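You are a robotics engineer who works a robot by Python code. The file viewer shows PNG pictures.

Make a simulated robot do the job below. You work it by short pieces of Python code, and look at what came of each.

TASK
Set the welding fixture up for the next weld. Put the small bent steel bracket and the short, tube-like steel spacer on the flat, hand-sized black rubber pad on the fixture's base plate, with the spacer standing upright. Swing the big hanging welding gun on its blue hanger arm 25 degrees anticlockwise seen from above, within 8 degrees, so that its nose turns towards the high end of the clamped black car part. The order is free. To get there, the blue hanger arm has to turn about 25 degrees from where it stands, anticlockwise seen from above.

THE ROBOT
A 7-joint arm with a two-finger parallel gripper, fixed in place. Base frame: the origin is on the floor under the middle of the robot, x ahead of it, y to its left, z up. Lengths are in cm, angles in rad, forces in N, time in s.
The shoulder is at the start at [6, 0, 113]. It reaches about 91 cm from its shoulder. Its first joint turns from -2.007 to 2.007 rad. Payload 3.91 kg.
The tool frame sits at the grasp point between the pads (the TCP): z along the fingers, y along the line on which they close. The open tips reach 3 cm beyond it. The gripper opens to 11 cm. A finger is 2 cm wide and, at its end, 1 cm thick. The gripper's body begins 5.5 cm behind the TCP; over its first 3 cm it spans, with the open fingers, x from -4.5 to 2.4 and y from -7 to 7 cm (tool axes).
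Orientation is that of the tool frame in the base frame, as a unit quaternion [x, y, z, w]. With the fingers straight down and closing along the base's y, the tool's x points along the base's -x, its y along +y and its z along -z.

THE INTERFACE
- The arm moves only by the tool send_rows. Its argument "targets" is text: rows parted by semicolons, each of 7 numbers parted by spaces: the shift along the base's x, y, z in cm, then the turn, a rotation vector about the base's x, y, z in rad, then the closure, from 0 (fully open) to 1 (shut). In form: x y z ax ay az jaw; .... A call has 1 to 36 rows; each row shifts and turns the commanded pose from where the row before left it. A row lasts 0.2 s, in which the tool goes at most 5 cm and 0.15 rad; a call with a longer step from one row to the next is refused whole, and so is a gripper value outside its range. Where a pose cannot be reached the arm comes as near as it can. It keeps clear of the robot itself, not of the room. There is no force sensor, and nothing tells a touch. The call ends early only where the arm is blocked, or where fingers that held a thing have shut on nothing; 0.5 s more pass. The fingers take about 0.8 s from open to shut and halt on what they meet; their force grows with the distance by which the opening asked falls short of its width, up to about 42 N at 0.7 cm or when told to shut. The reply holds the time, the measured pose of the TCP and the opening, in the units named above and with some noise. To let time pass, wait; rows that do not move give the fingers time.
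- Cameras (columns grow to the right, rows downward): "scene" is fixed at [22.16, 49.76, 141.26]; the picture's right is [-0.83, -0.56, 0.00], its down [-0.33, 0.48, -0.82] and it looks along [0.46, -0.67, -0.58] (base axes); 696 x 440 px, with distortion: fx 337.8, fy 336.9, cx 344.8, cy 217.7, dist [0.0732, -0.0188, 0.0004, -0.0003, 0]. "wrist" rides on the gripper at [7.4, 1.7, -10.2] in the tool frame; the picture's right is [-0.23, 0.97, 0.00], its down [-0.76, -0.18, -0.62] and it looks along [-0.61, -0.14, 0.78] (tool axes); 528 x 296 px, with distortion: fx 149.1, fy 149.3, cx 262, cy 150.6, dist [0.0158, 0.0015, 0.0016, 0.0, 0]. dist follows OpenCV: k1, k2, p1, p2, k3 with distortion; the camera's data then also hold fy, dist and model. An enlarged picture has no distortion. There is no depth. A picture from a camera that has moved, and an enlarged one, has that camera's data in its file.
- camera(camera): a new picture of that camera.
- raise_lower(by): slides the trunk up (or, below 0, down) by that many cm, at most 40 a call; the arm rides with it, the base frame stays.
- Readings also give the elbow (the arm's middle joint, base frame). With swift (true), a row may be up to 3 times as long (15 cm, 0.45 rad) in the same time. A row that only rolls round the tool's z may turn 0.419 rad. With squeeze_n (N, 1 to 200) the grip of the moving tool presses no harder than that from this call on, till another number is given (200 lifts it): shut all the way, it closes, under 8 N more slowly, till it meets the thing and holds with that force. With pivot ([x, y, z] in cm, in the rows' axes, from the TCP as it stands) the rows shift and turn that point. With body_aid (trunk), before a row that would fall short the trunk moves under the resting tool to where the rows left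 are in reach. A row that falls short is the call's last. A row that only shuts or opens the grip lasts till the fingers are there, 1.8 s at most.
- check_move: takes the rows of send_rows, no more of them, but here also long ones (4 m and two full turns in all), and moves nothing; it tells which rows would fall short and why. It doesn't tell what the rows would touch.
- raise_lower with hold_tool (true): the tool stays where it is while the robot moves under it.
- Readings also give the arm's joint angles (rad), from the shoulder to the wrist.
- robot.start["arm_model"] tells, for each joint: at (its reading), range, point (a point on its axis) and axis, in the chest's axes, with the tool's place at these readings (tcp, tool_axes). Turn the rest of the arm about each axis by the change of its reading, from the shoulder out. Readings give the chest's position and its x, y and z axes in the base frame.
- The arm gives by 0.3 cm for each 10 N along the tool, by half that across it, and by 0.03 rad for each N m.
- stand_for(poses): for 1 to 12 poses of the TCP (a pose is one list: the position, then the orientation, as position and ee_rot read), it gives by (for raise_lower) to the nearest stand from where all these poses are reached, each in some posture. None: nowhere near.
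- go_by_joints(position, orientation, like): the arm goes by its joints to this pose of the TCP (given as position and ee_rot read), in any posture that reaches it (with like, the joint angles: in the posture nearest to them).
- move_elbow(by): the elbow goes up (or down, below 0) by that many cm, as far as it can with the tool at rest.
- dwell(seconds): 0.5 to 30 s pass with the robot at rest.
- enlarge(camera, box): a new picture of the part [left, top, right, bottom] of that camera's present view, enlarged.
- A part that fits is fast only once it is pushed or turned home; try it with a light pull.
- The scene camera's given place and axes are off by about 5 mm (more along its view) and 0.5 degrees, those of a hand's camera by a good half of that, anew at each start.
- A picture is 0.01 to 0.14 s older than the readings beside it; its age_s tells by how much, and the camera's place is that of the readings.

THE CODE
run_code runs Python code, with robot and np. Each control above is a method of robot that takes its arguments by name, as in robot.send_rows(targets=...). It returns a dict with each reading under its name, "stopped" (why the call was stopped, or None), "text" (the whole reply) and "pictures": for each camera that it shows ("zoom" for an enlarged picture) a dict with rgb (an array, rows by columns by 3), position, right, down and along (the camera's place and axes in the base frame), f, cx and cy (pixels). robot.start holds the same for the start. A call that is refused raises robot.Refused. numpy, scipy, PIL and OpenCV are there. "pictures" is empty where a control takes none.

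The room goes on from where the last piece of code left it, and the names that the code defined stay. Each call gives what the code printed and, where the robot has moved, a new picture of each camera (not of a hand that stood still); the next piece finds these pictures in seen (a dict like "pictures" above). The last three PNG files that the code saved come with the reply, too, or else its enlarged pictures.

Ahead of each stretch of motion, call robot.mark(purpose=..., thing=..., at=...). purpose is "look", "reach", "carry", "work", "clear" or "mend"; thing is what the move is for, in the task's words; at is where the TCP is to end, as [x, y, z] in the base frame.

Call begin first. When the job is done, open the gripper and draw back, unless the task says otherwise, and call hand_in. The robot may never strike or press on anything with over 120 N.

Request:
begin()

```text
The code runs in /workdir/runs/start0.
clock: 0.0
position: [53.77, 2.71, 119.45]
ee_rot: [0.0, 1.0, 0.0, 0.001]
opening: 11.01
joint angles: [-0.035, 0.367, 0.031, 1.578, -0.012, 1.197, 0.068]
elbow: [23.3, 0.93, 147.79]
trunk travel left (down, up): [-71.5, 27.5]
chest position: [0.01, 0.01, 112.91]
chest axes: [[1.0, 0.0, -0.0002], [0.0, 1.0, 0.0], [0.0002, 0.0, 1.0]]
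at 0 s; pictures: scene, wrist
```

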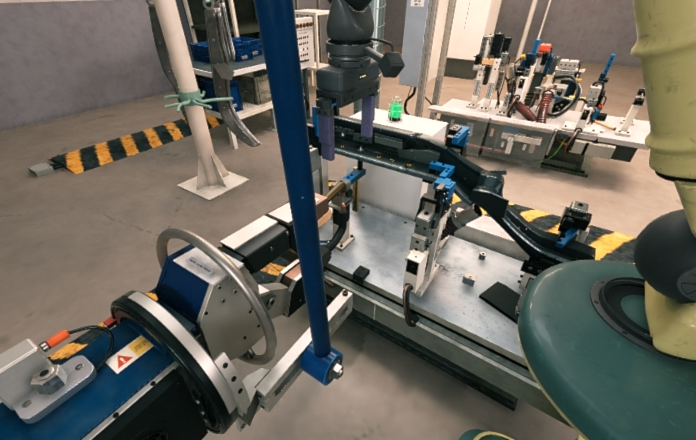

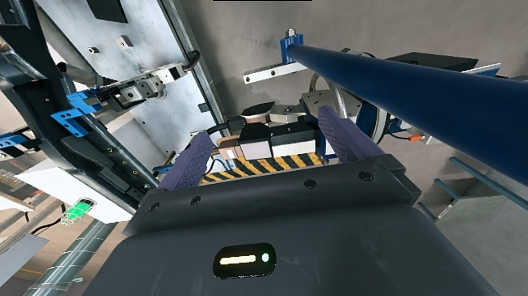

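```python
import cv2, json
from PIL import Image
print({k:v for k,v in robot.start.items() if k not in('pictures',)})
for k,p in robot.start['pictures'].items():
    print(k,{a:b for a,b in p.items() if a!='rgb'})
def save(p,name,scale=1):
    im=Image.fromarray(np.asarray(p['rgb'] if isinstance(p,dict) else p).astype(np.uint8))
    if scale!=1: im=im.resize((int(im.width*scale),int(im.height*scale)),Image.LANCZOS)
    im.save(name)
S0=robot.start['pictures']['scene'];W0=robot.start['pictures']['wrist']
save(S0,'s0.png',2);save(W0,'w0.png',3)
z=robot.enlarge(camera='scene',box=[400,200,580,340])
Z1=z['pictures']['zoom']
print({a:b for a,b in Z1.items() if a!='rgb'},Z1['rgb'].shape)
save(Z1,'z1.png')
```

```text
{'stopped': None, 'text': 'clock: 0.0\nposition: [53.77, 2.71, 119.45]\nee_rot: [0.0, 1.0, 0.0, 0.001]\nopening: 11.01\njoint angles: [-0.035, 0.367, 0.031, 1.578, -0.012, 1.197, 0.068]\nelbow: [23.3, 0.93, 147.79]\ntrunk travel left (down, up): [-71.5, 27.5]\nchest position: [0.01, 0.01, 112.91]\nchest axes: [[1.0, 0.0, -0.0002], [0.0, 1.0, 0.0], [0.0002, 0.0, 1.0]]', 'clock': 0.0, 'position': [53.77, 2.71, 119.45], 'ee_rot': [0.0, 1.0, 0.0, 0.001], 'opening': 11.01, 'joint angles': [-0.035, 0.367, 0.031, 1.578, -0.012, 1.197, 0.068], 'elbow': [23.3, 0.93, 147.79], 'trunk travel left (down, up)': [-71.5, 27.5], 'chest position': [0.01, 0.01, 112.91], 'chest axes': [[1.0, 0.0, -0.0002], [0.0, 1.0, 0.0], [0.0002, 0.0, 1.0]], 'arm_model': {'at': [-0.03543, 0.36582, 0.03089, 1.57795, -0.01204, 1.19799, 0.06877], 'range': [[-1.95477, 1.95477], [-0.31416, 2.70526], [-2.56563, 2.56563], [0.03491, 2.56563], [-2.86234, 2.86234], [-2.00713, 2.00713], [-3.00197, 3.00197]], 'point': [[5.98, 0.0, -9.98], [5.98, 0.0, 0.02], [10.14, 0.14, 10.91], [23.36, 0.73, 34.96], [33.99,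 1.41, 34.83], [53.67, 2.77, 27.12], [53.67, 2.77, 20.12]], 'axis': [[0.0002, 0.0, -1.0], [-0.0355, 0.9994, 0.0], [0.3573, 0.0127, 0.9339], [-0.0643, 0.9979, 0.0111], [0.9292, 0.0639, -0.3641], [-0.0686, 0.9976, -0.0001], [0.0002, -0.0001, -1.0]], 'slides': [False, False, False, False, False, False, False], 'tcp': [53.67, 2.76, 6.62], 'tool_axes': [[-1.0, 0.0001, -0.0002], [0.0001, 1.0, -0.0001], [0.0002, -0.0001, -1.0]]}}
scene {'position': array([ 22.16,  49.76, 141.26]), 'right': array([-0.8266, -0.5628,  0.    ]), 'down': array([-0.3251,  0.4775, -0.8163]), 'along': array([ 0.4594, -0.6747, -0.5777]), 'f': 337.8, 'cx': 344.8, 'cy': 217.7, 'fy': 336.9, 'dist': array([ 0.0732, -0.0188,  0.0004, -0.0003,  0.    ]), 'model': 'radial', 'age_s': 0.105}
wrist {'position': array([ 46.26,   4.41, 129.96]), 'right': array([ 0.2268,  0.9739, -0.    ]), 'down': array([ 0.7625, -0.1775,  0.6222]), 'along': array([ 0.606 , -0.1412, -0.7828]), 'f': 149.1, 'cx': 262.0, 'cy': 150.6, 'fy': 149.3, 'dist': array([0.0158, 0.0015, 0.0016, 0.    , 0.    ]), 'model': 'radial', 'age_s': 0.119}
{'position': array([ 22.16,  49.76, 141.26]), 'right': array([-0.8266, -0.5628,  0.    ]), 'down': array([-0.3251,  0.4775, -0.8163]), 'along': array([ 0.4594, -0.6747, -0.5777]), 'f': 1070.8, 'cx': -101.0, 'cy': 56.1, 'age_s': 0.105} (441, 696, 3)
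at 0 s; pictures: s0.png, w0.png, z1.png
```

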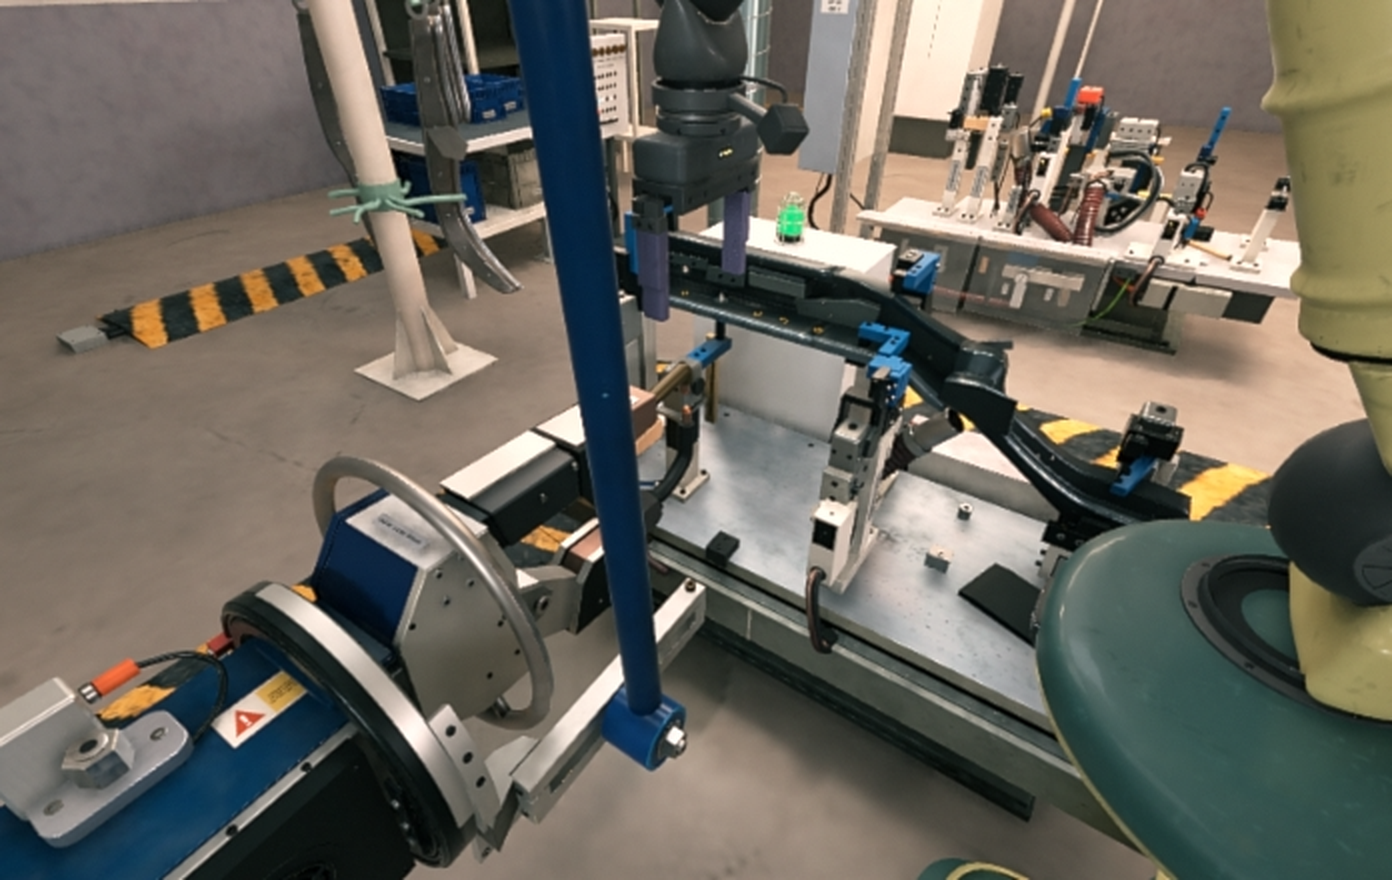

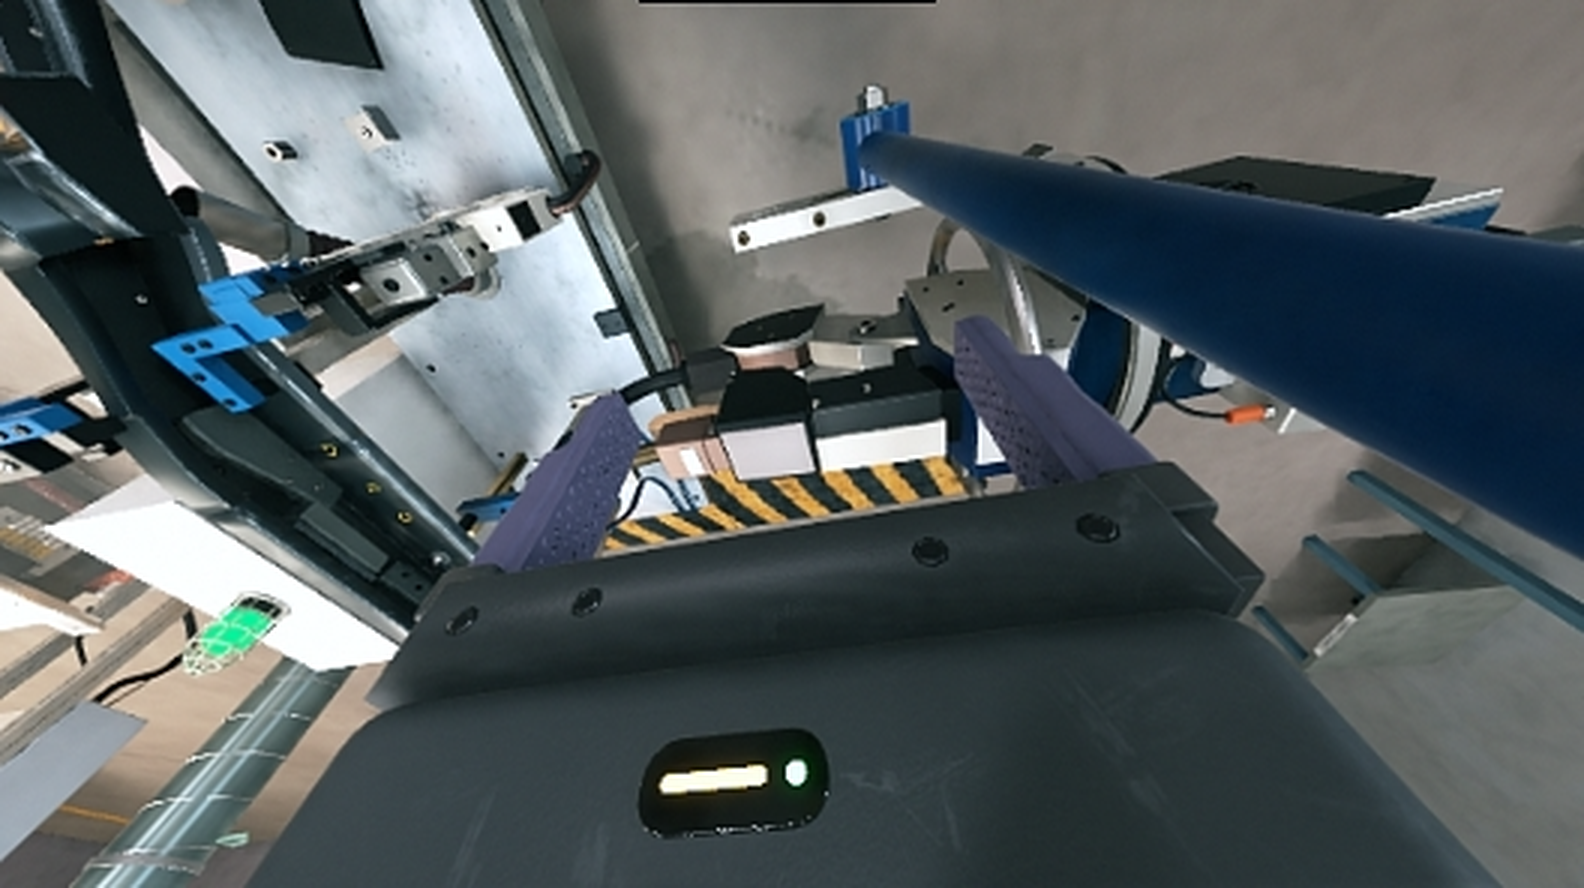

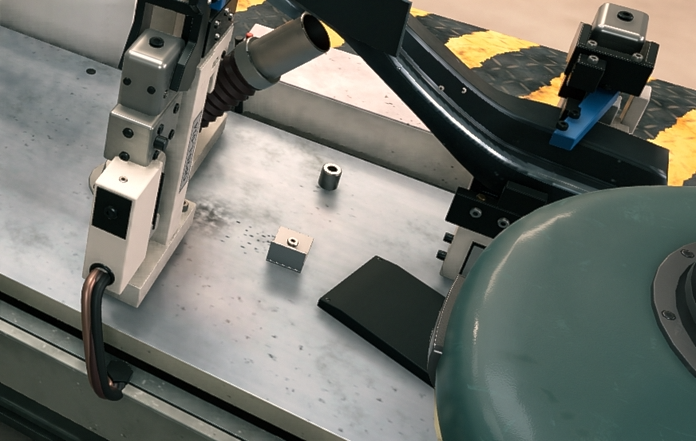

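```python
def ray(p,u,v):
    if 'dist' in p and p.get('dist') is not None:
        K=np.array([[p['f'],0,p['cx']],[0,p.get('fy',p['f']),p['cy']],[0,0,1.]])
        x,y=cv2.undistortPoints(np.array([[[u,v]]],float),K,np.array(p['dist'],float))[0,0]
    else:
        x=(u-p['cx'])/p['f'];y=(v-p['cy'])/p.get('fy',p['f'])
    d=x*np.array(p['right'])+y*np.array(p['down'])+np.array(p['along'])
    return np.array(p['position'],float),d/np.linalg.norm(d)
def proj(p,X):
    X=np.atleast_2d(np.array(X,float))-np.array(p['position'])
    c=np.stack([X@np.array(p['right']),X@np.array(p['down']),X@np.array(p['along'])],1)
    K=np.array([[p['f'],0,p['cx']],[0,p.get('fy',p['f']),p['cy']],[0,0,1.]])
    d=np.array(p['dist'],float) if p.get('dist') is not None else np.zeros(5)
    return cv2.projectPoints(c,np.zeros(3),np.zeros(3),K,d)[0][:,0]
def tri(*obs):
    A=np.zeros((3,3));b=np.zeros(3);R=[]
    for p,u,v in obs:
        o,d=ray(p,u,v);M=np.eye(3)-np.outer(d,d);A+=M;b+=M@o;R.append((o,M))
    X=np.linalg.solve(A,b)
    return X.round(2),[round(float(np.linalg.norm(M@(X-o))),2) for o,M in R]
def onz(p,u,v,z):
    o,d=ray(p,u,v);return (o+d*(z-o[2])/d[2]).round(2)
def zoom(cam,box,name,scale=1):
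    p=robot.enlarge(camera=cam,box=box)['pictures']['zoom'];save(p,name,scale);return p
Z2=zoom('scene',[445,240,545,325],'z2.png',2)
Z3=zoom('wrist',[75,0,150,65],'z3.png',3)
print(Z2['rgb'].shape,Z3['rgb'].shape)
```

```text
(441, 696, 3) (296, 528, 3)
at 0 s; pictures: z2.png, z3.png
```

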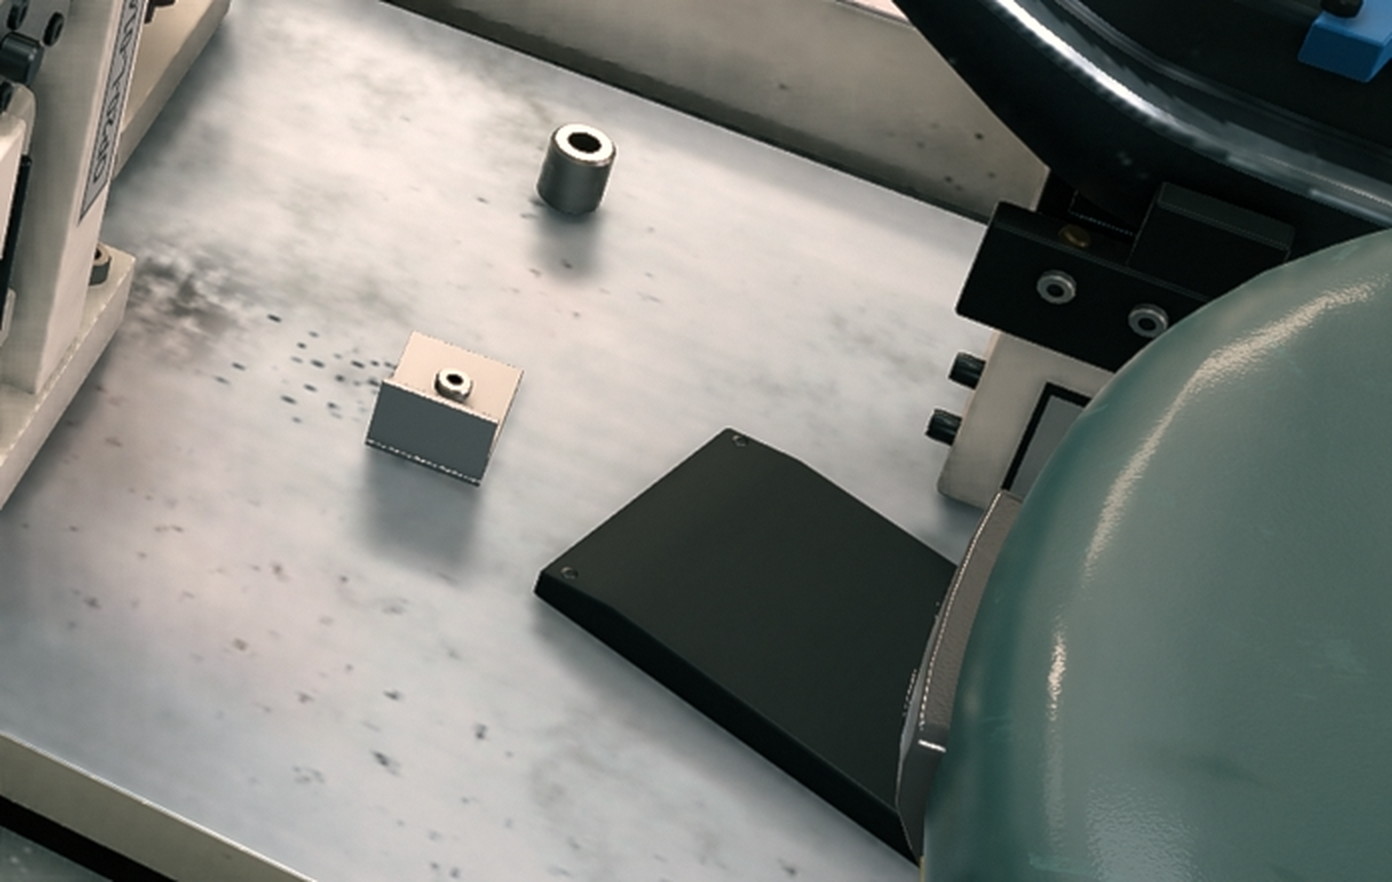

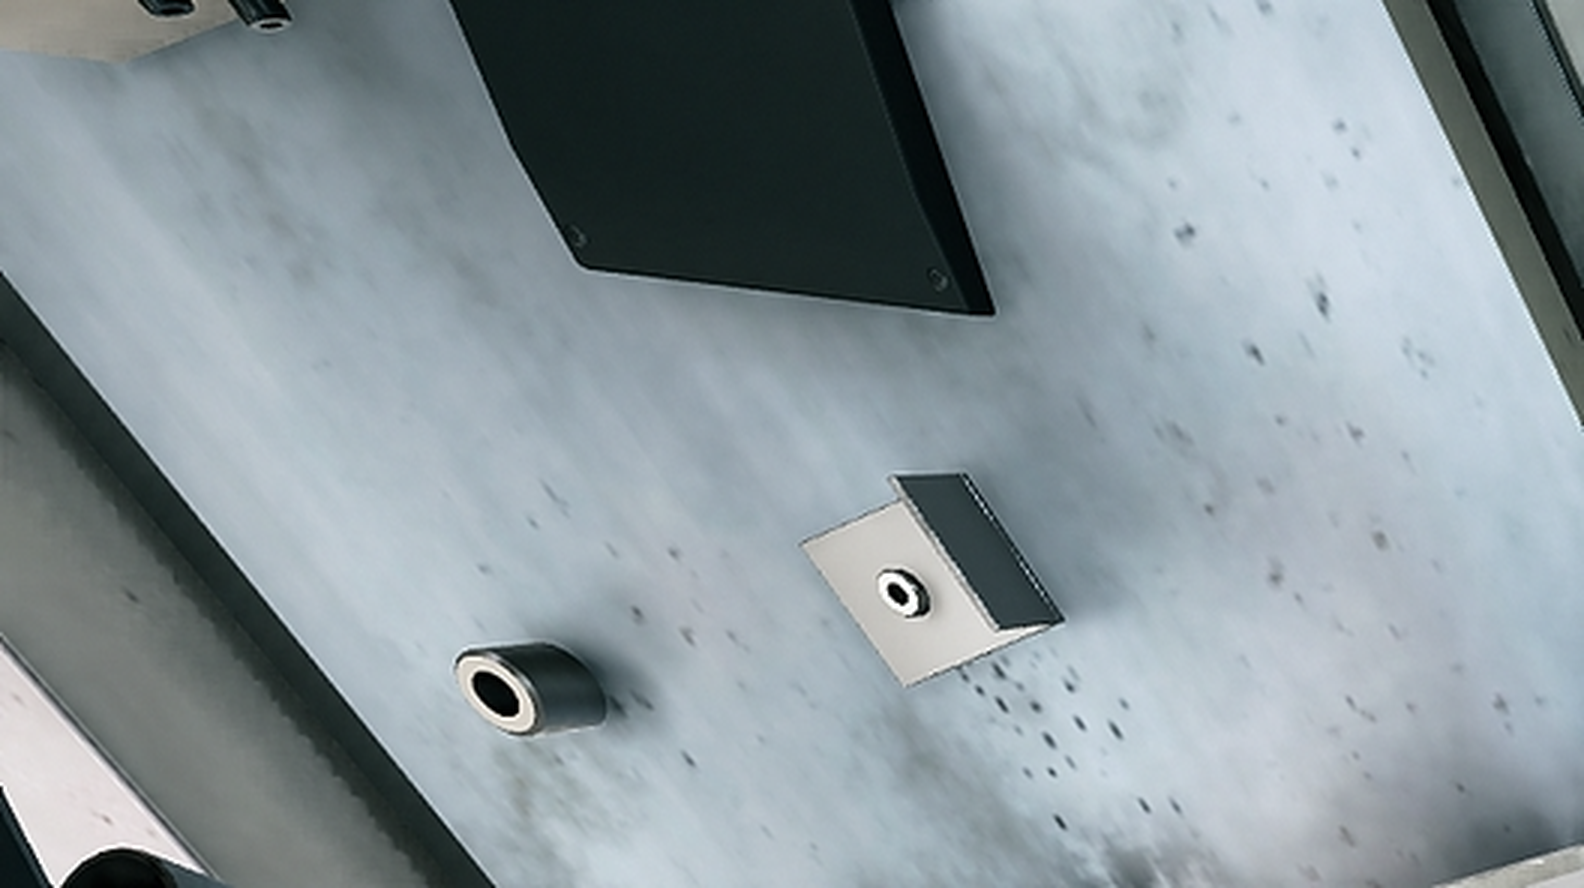

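```python
def P(p,u,v,s): return (p,(u+.5)/s-.5,(v+.5)/s-.5)
pairs={'spacer top':((584,143),(495,692)),'nut':((455,379),(898,593)),
'br top L':((384,381),(998,629)),'br top R':((498,421),(892,476)),'br bot L':((366,444),(1064,621)),'br bot R':((479,485),(968,474)),
'br far L':((413,332),(906,686)),'br far R':((523,371),(801,544)),
'pad screw1':((740,440),(576,237)),'pad screw2':((570,573),(937,279)),'pad c bot':((535,592),(995,314)),'pad kink':((803,462),(513,148)),
'spot1':((481,732),(1186,234)),'spot2':((381,760),(1322,301)),'spot3':((393,694),(1254,351)),'spot4':((274,318),(1060,821))}
for k,(a,b) in pairs.items(): print(k,tri(P(Z2,*a,2),P(Z3,*b,3)))
Z4=zoom('scene',[220,260,400,440],'z4.png',2)
Z5=zoom('wrist',[230,15,370,120],'z5.png',3)
```

```text
spacer top (array([ 35.61, -77.48,  42.34]), [0.17, 0.17])
nut (array([ 36.11, -63.18,  39.93]), [0.11, 0.11])
br top L (array([ 38.03, -58.77,  42.38]), [0.09, 0.09])
br top R (array([ 33.66, -58.76,  42.71]), [0.1, 0.1])
br bot L (array([ 38.04, -58.79,  38.88]), [0.1, 0.1])
br bot R (array([ 33.66, -58.73,  39.2 ]), [0.05, 0.05])
br far L (array([ 38.46, -65.57,  39.31]), [0.11, 0.11])
br far R (array([ 34.06, -65.85,  39.33]), [0.11, 0.11])
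pad screw1 (array([ 25.8 , -65.43,  40.56]), [0.1, 0.1])
pad screw2 (array([ 29.31, -54.91,  40.46]), [0.08, 0.08])
pad c bot (array([ 30.23, -54.64,  39.08]), [0.07, 0.07])
pad kink (array([ 23.52, -65.61,  40.49]), [0.04, 0.04])
spot1 (array([ 29.89, -47.1 ,  38.84]), [0.06, 0.06])
spot2 (array([ 32.44, -43.77,  38.92]), [0.1, 0.1])
spot3 (array([ 33.06, -46.79,  39.11]), [0.08, 0.08])
spot4 (array([ 43.43, -63.31,  39.2 ]), [0.14, 0.14])
at 0 s; pictures: z4.png, z5.png
```

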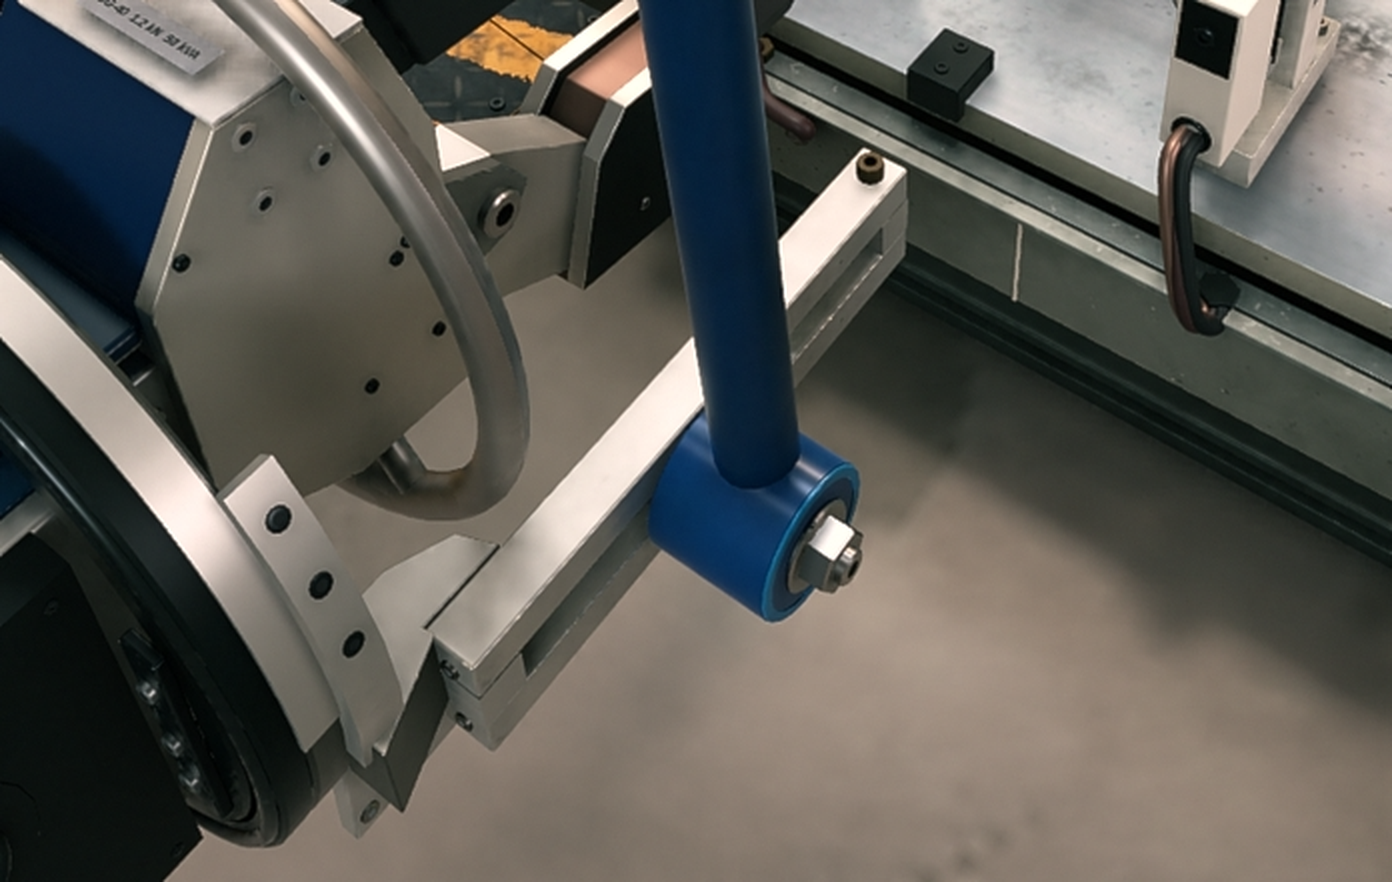

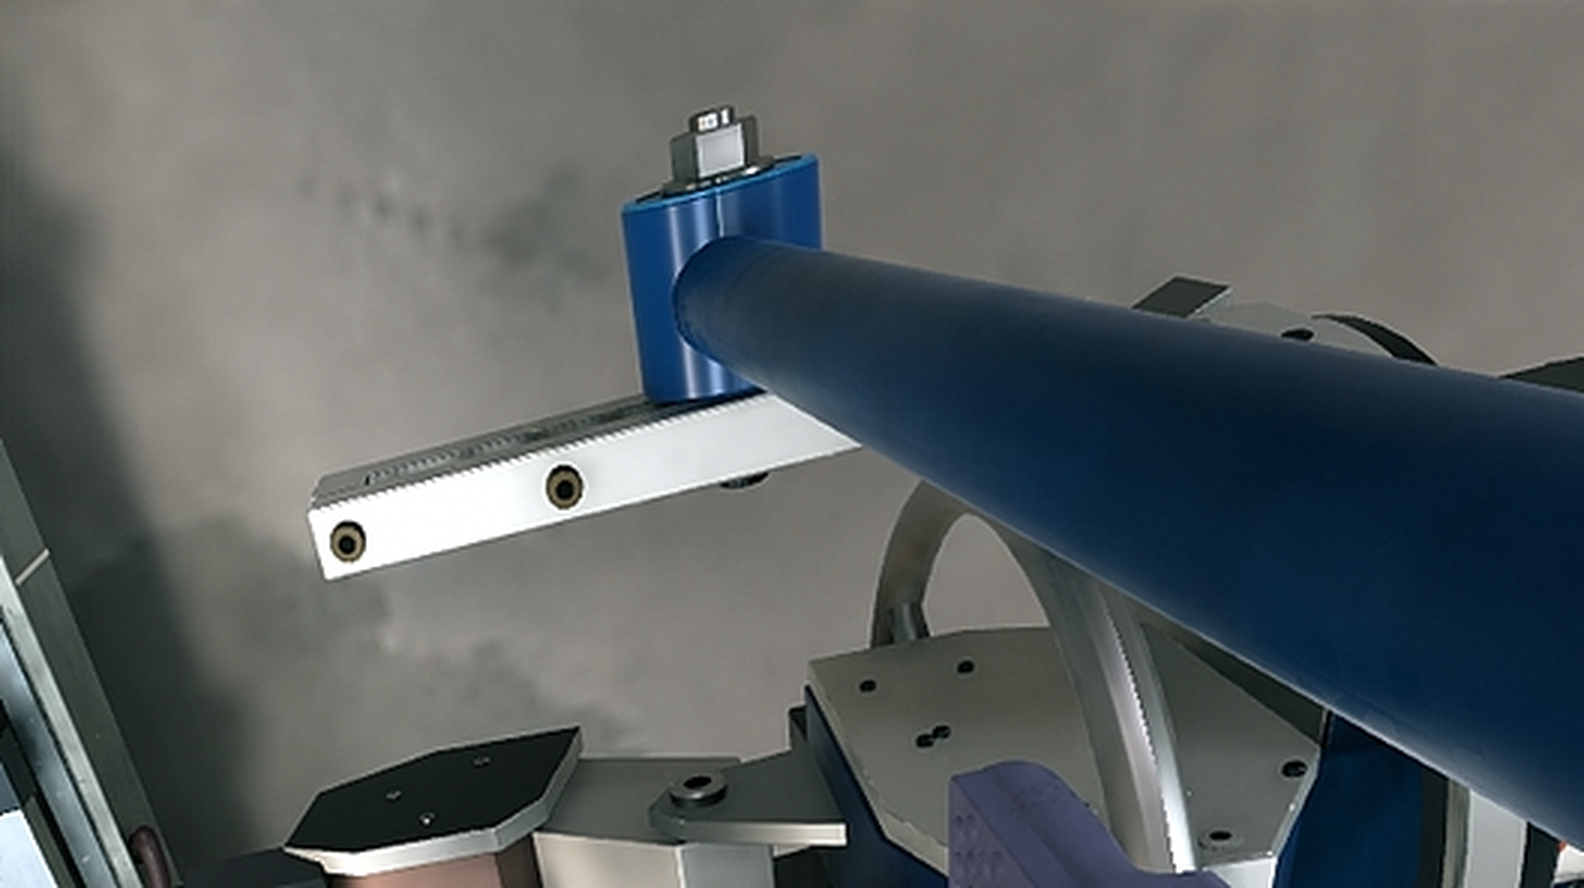

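```python
pairs={'rail bolt':((870,161),(347,542)),'stud end':((853,569),(711,110)),'pivot':((505,212),(697,783)),'scr1':((181,263),(1293,769)),
'scr2':((372,386),(965,667)),'scr3':((439,329),(867,686)),'scr4':((397,258),(941,733)),'hole':((265,203),(1219,835)),'rail corner':((906,170),(308,512)),'rail corner2':((866,148),(328,579)),'blk':((584,288),(580,728))}
G0={}
for k,(a,b) in pairs.items():
    r=tri(P(Z4,*a,2),P(Z5,*b,3));G0[k]=r[0];print(k,r)
Z6=zoom('scene',[150,0,450,200],'z6.png',2)
Z7=zoom('scene',[0,200,330,440],'z7.png',2)
Z8=zoom('scene',[260,130,440,280],'z8.png',2)
```

```text
rail bolt (array([58.57, -3.92, 70.17]), [0.06, 0.06])
stud end (array([47.64, 13.75, 65.17]), [0.05, 0.05])
pivot (array([73.22,  9.62, 69.37]), [0.07, 0.07])
scr1 (array([69.72, 28.46, 86.71]), [0.05, 0.05])
scr2 (array([69.73, 21.91, 71.12]), [0.05, 0.05])
scr3 (array([69.72, 17.64, 70.76]), [0.04, 0.04])
scr4 (array([69.68, 19.03, 77.55]), [0.02, 0.02])
hole (array([69.78, 25.07, 87.94]), [1.05, 1.05])
rail corner (array([57.22, -5.43, 68.91]), [0.0, 0.0])
rail corner2 (array([59.98, -5.39, 69.06]), [0.06, 0.06])
blk (array([73.74,  4.49, 57.31]), [0.04, 0.04])
at 0 s; pictures: z6.png, z7.png, z8.png
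```

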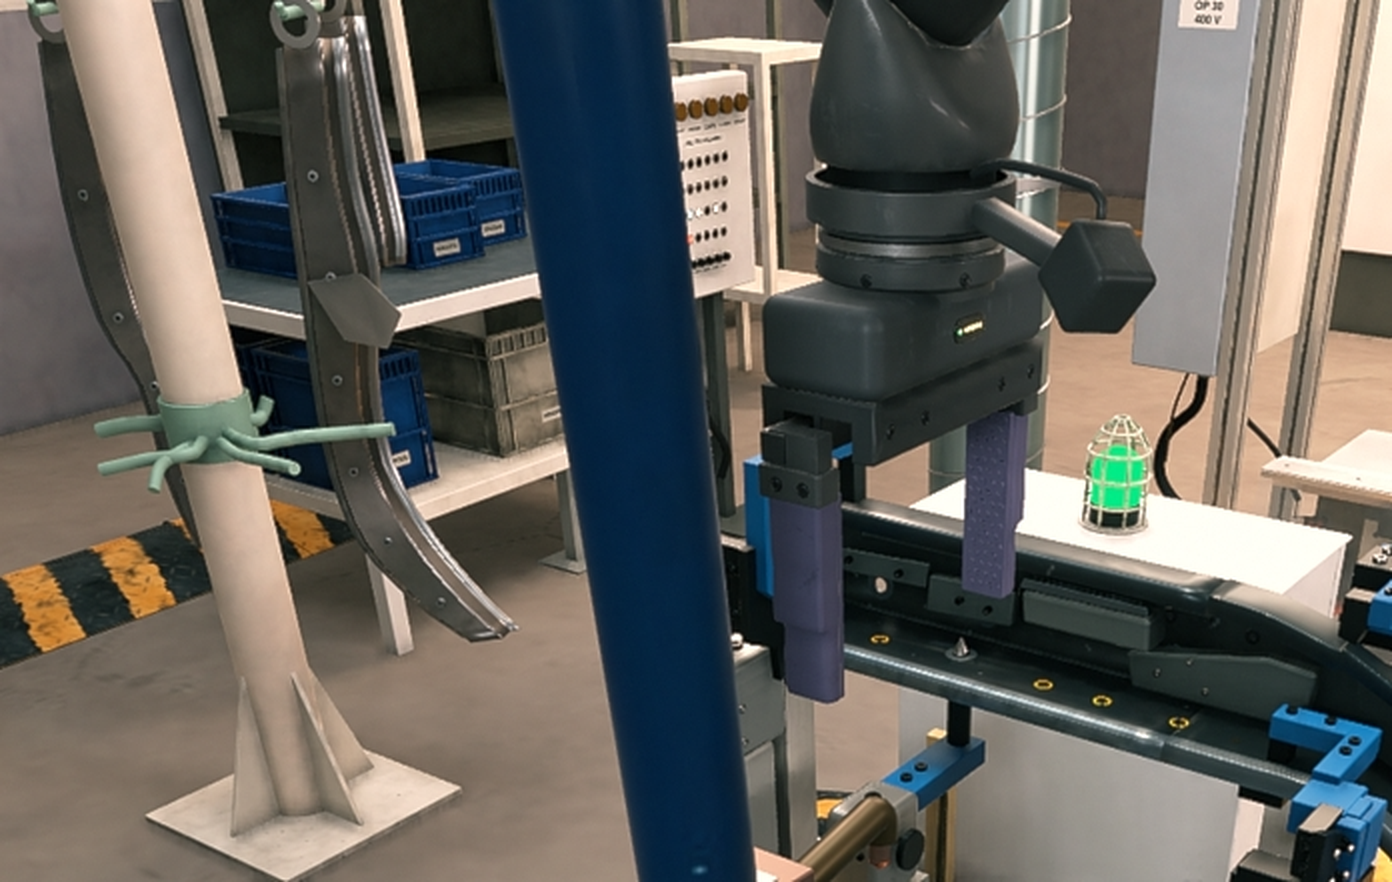

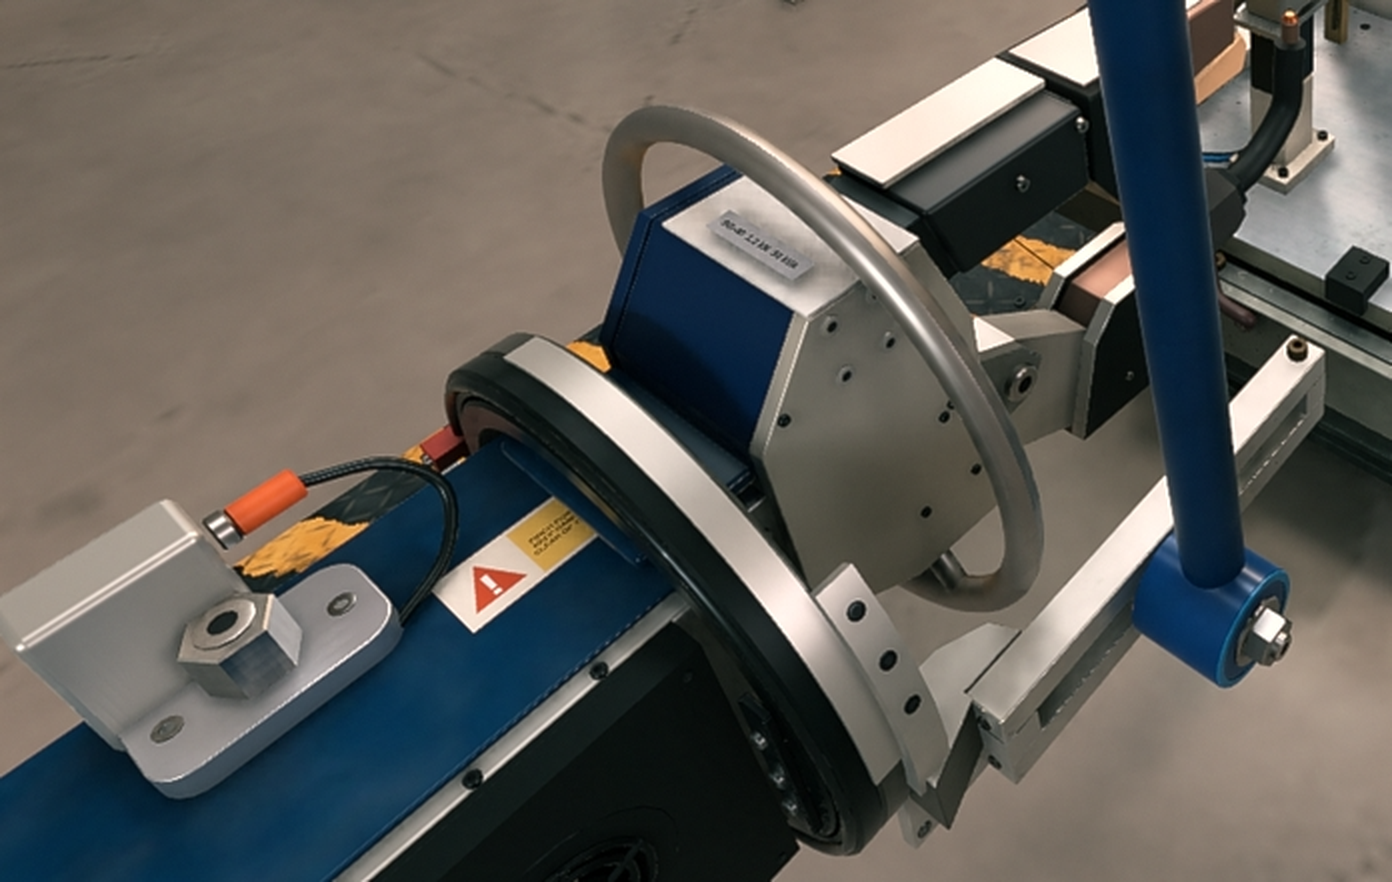

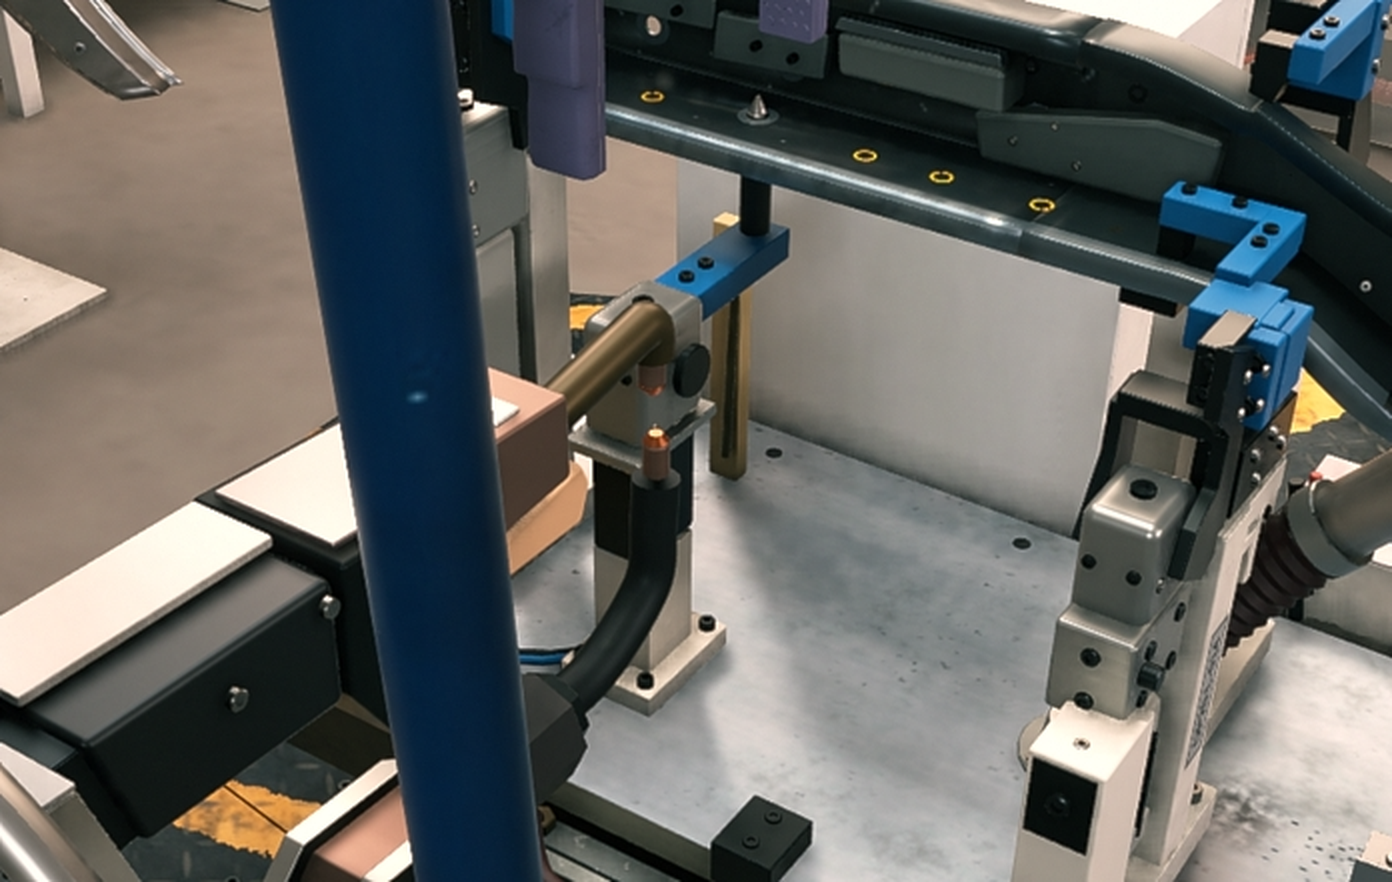

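```python
from scipy.optimize import least_squares
edge=[P(Z4,640,0,2),P(Z4,751,0,2),P(Z4,713,455,2),P(Z4,799,440,2),P(Z4,694,338,2),P(Z4,780,245,2),
P(Z6,496,10,2),P(Z6,664,10,2),P(Z6,635,870,2),P(Z6,755,870,2),P(Z6,569,450,2),
P(Z5,820,249,3),P(Z5,1135,308,3),P(Z5,1500,376,3),P(Z5,775,395,3),P(Z5,1328,709,3),P(Z5,1556,832,3)]
def tuberes(q,edge):
    a=np.array([q[0],q[1],100]);u=np.array([q[2],q[3],1]);u/=np.linalg.norm(u);r=[]
    for e in edge:
        o,d=ray(*e);n=np.cross(u,d);n/=np.linalg.norm(n);r.append(abs((o-a)@n)-q[4])
    return r
s=least_squares(tuberes,[53,14,0,0,2],args=(edge,));print(s.x,np.round(s.fun,2))
tube0=s.x
Z9=zoom('wrist',[330,20,528,160],'z9.png',3)
Z10=zoom('wrist',[0,0,230,140],'z10.png',3)
Z11=zoom('scene',[380,130,620,340],'z11.png',2)
```

```text
[ 5.34565187e+01  1.51073228e+01 -2.13389895e-03  6.22978172e-02
  2.04343334e+00] [-0.07 -0.03  0.02 -0.    0.01  0.07 -0.02  0.01  0.09 -0.03 -0.03  0.01
 -0.01 -0.02  0.01  0.02 -0.03]
at 0 s; pictures: z9.png, z10.png, z11.png
```

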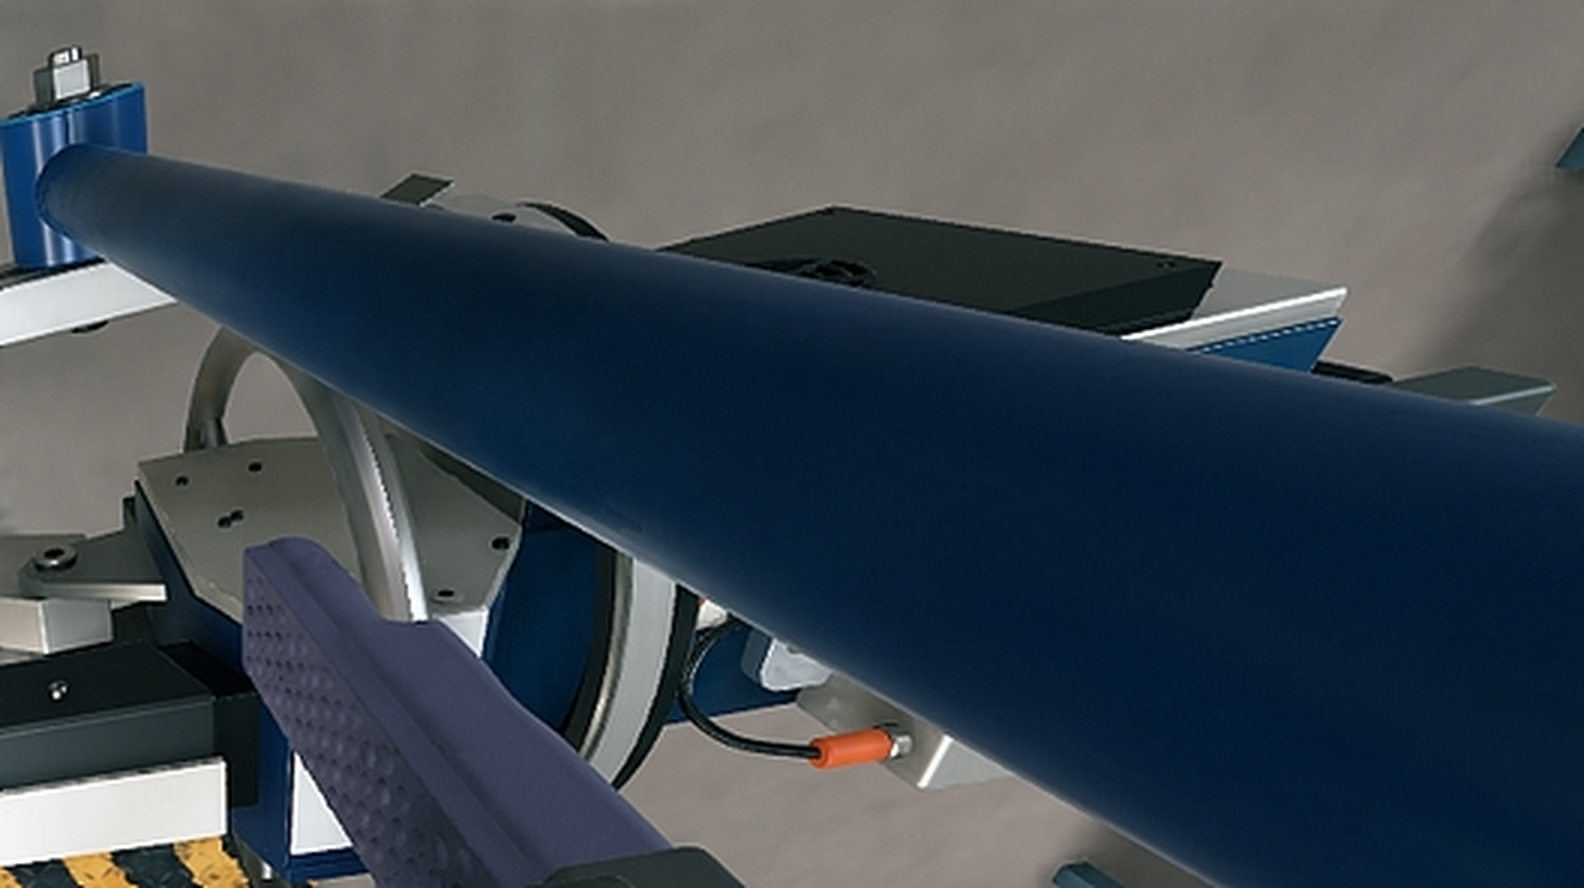

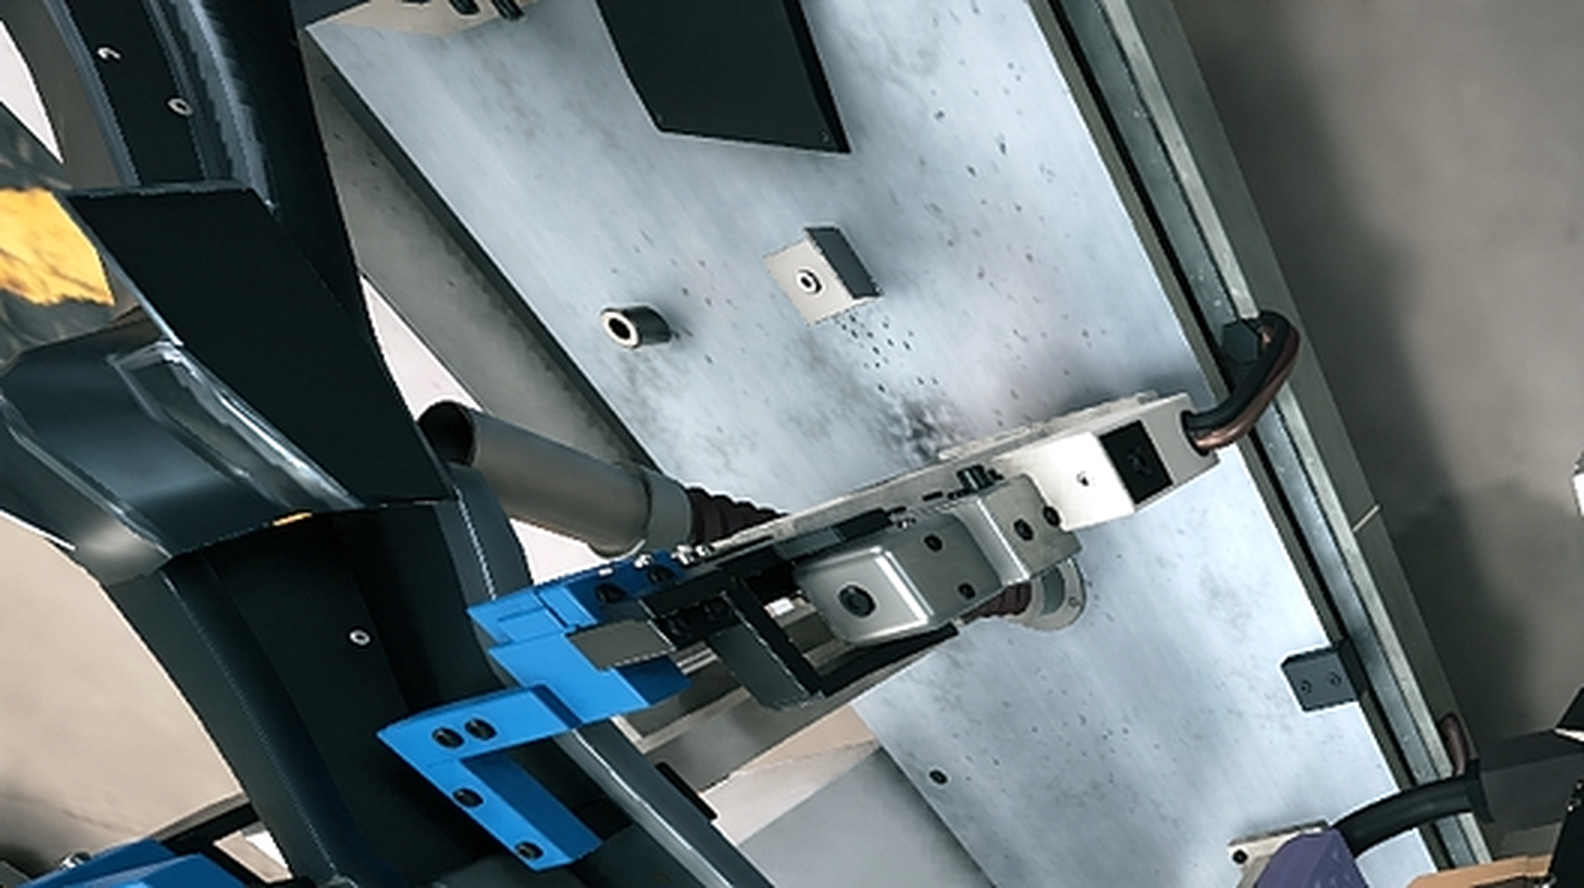

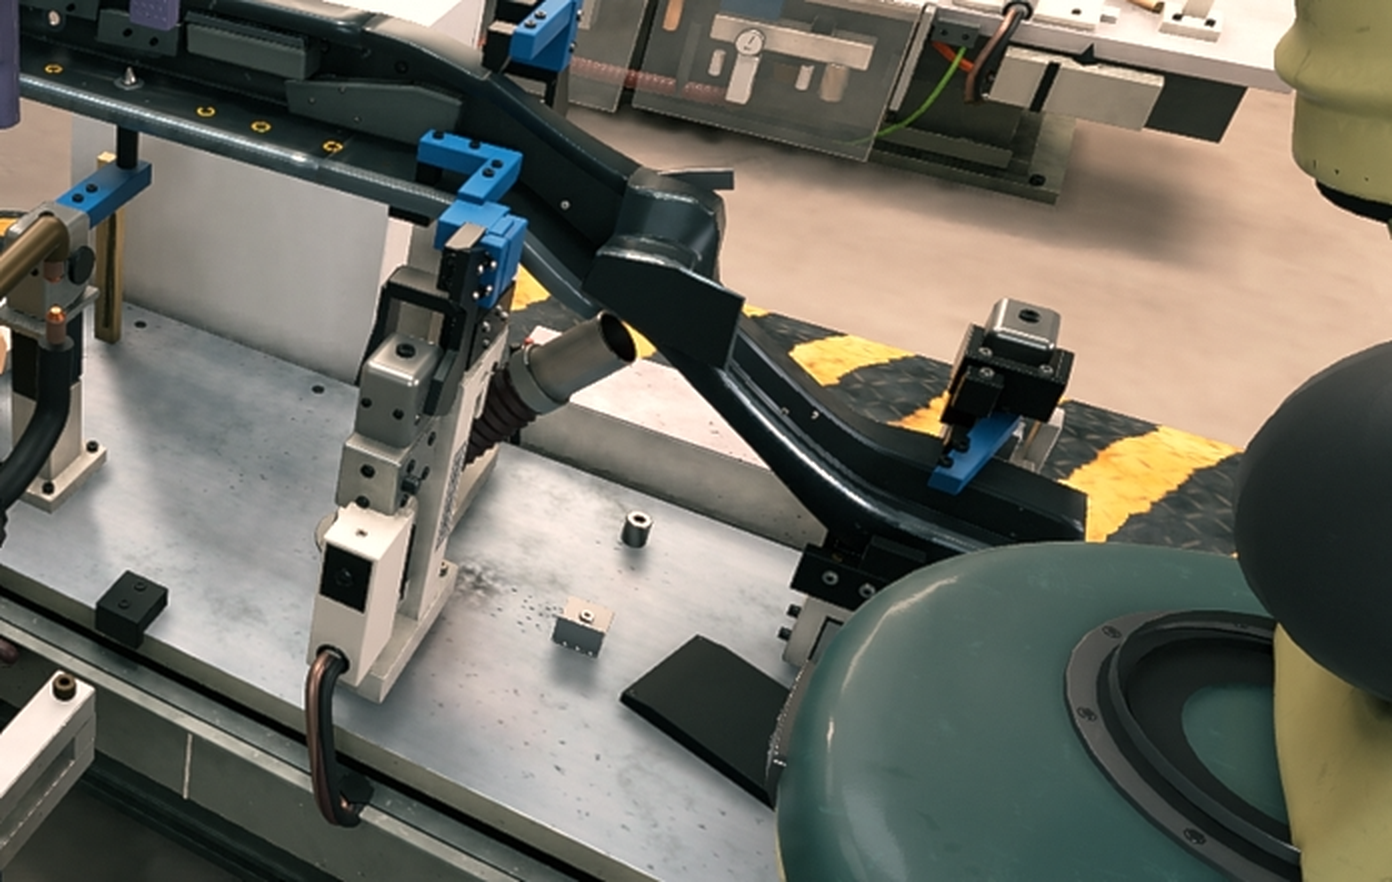

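```python
pairs={'plate tab top corner':((744,297),(68,195)),'tab bot corner':((727,369),(247,190)),'tab left bot':((583,288),(452,497)),'rivet':((565,205),(359,637)),
'rivet low1':((785,411),(179,105)),'rivet low2':((815,414),(108,53)),'clamp cyl top':((406,350),(856,600)),'white box top':((361,532),(1085,479)),
'blue screw a':((437,135),(528,851)),'blue screw b':((474,144),(468,797)),'blue corner':((521,155),(378,735)),'suction mouth':((618,337),(447,432)),
'cable entry':((332,659),(1190,430)),'plate hole':((318,389),(938,777)),'blk screw':((141,585),(1305,686)),'cable end':((357,792),(1243,335)),'blue blk':((527,221),(468,610))}
for k,(a,b) in pairs.items():
    print(k,tri(P(Z11,*a,2),P(Z10,*b,3)))
print('plate far edge',[onz(*P(Z2,u,v,2),39.1) for u,v in[(380,0),(985,222)]])
print('plate near edge',[onz(*P(Z11,u,v,2),39.0) for u,v in[(0,563),(600,865)]])
print('post foot',[onz(*P(Z11,u,v,2),39.0) for u,v in[(380,703),(455,585),(785,662)]])
print('post2 foot',onz(*P(Z2,940,492,2),39.1),onz(*P(Z3,122,65,3),39.1))
print('pad',[onz(*P(Z2,u,v,2),40.6) for u,v in[(728,429),(803,462),(955,565),(541,571),(610,607),(897,812)]])
print('pad bottom',[onz(*P(Z2,u,v,2),39.1) for u,v in[(535,592),(918,865)]])
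print('padW',[onz(*P(Z3,u,v,3),40.6) for u,v in[(580,266),(513,148),(450,0),(966,311),(915,195),(850,0)]])
print('padW bottom',[onz(*P(Z3,u,v,3),39.1) for u,v in[(995,314),(892,0)]])
```

```text
plate tab top corner (array([ 31.37, -59.59,  80.55]), [0.12, 0.12])
tab bot corner (array([ 30.95, -60.81,  73.09]), [0.03, 0.03])
tab left bot (array([ 43.65, -60.58,  76.62]), [0.05, 0.05])
rivet (array([ 48.16, -67.77,  80.09]), [0.08, 0.08])
rivet low1 (array([ 26.  , -67.68,  66.61]), [0.04, 0.04])
rivet low2 (array([ 23.75, -69.  ,  66.42]), [0.05, 0.05])
clamp cyl top (array([ 53.04, -45.56,  75.15]), [0.05, 0.05])
white box top (array([ 51.44, -37.07,  62.36]), [0.07, 0.07])
blue screw a (array([ 59.06, -62.84,  85.93]), [0.12, 0.12])
blue screw b (array([ 55.66, -62.56,  86.08]), [0.05, 0.05])
blue corner (array([ 52.06, -64.77,  85.16]), [0.1, 0.1])
suction mouth (array([ 40.64, -65.51,  69.99]), [0.02, 0.02])
cable entry (array([ 51.48, -35.59,  48.66]), [0.3, 0.3])
plate hole (array([ 75.14, -83.6 ,  39.26]), [0.27, 0.27])
blk screw (array([ 74.  , -40.47,  41.4 ]), [0.15, 0.15])
cable end (array([ 46.87, -34.1 ,  35.48]), [0.16, 0.16])
blue blk (array([ 48.16, -55.66,  84.07]), [0.04, 0.04])
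plate far edge [array([ 46.77, -86.19,  39.1 ]), array([ 20.61, -85.91,  39.1 ])]
plate near edge [array([ 89.25, -37.09,  39.  ]), array([ 26.3 , -35.76,  39.  ])]
post foot [array([ 48.69, -41.75,  39.  ]), array([ 48.83, -60.66,  39.  ]), array([ 18.58, -68.46,  39.  ])]
post2 foot [ 18.77 -68.52  39.1 ] [ 18.73 -77.09  39.1 ]
pad [array([ 26.41, -65.62,  40.6 ]), array([ 23.55, -65.45,  40.6 ]), array([ 17.54, -63.2 ,  40.6 ]), array([ 30.28, -54.17,  40.6 ]), array([ 27.65, -53.85,  40.6 ]), array([ 16.73, -50.06,  40.6 ])]
pad bottom [array([ 30.28, -54.55,  39.1 ]), array([ 15.53, -49.58,  39.1 ])]
padW [array([ 26.35, -66.  ,  40.6 ]), array([ 23.52, -65.57,  40.6 ]), array([ 20.32, -64.43,  40.6 ]), array([ 30.16, -54.58,  40.6 ]), array([ 27.37, -53.98,  40.6 ]), array([ 23.12, -52.42,  40.6 ])]
padW bottom [array([ 30.18, -54.68,  39.1 ]), array([ 23.03, -52.09,  39.1 ])]
at 0 s; pictures: none, as the robot has not moved
```

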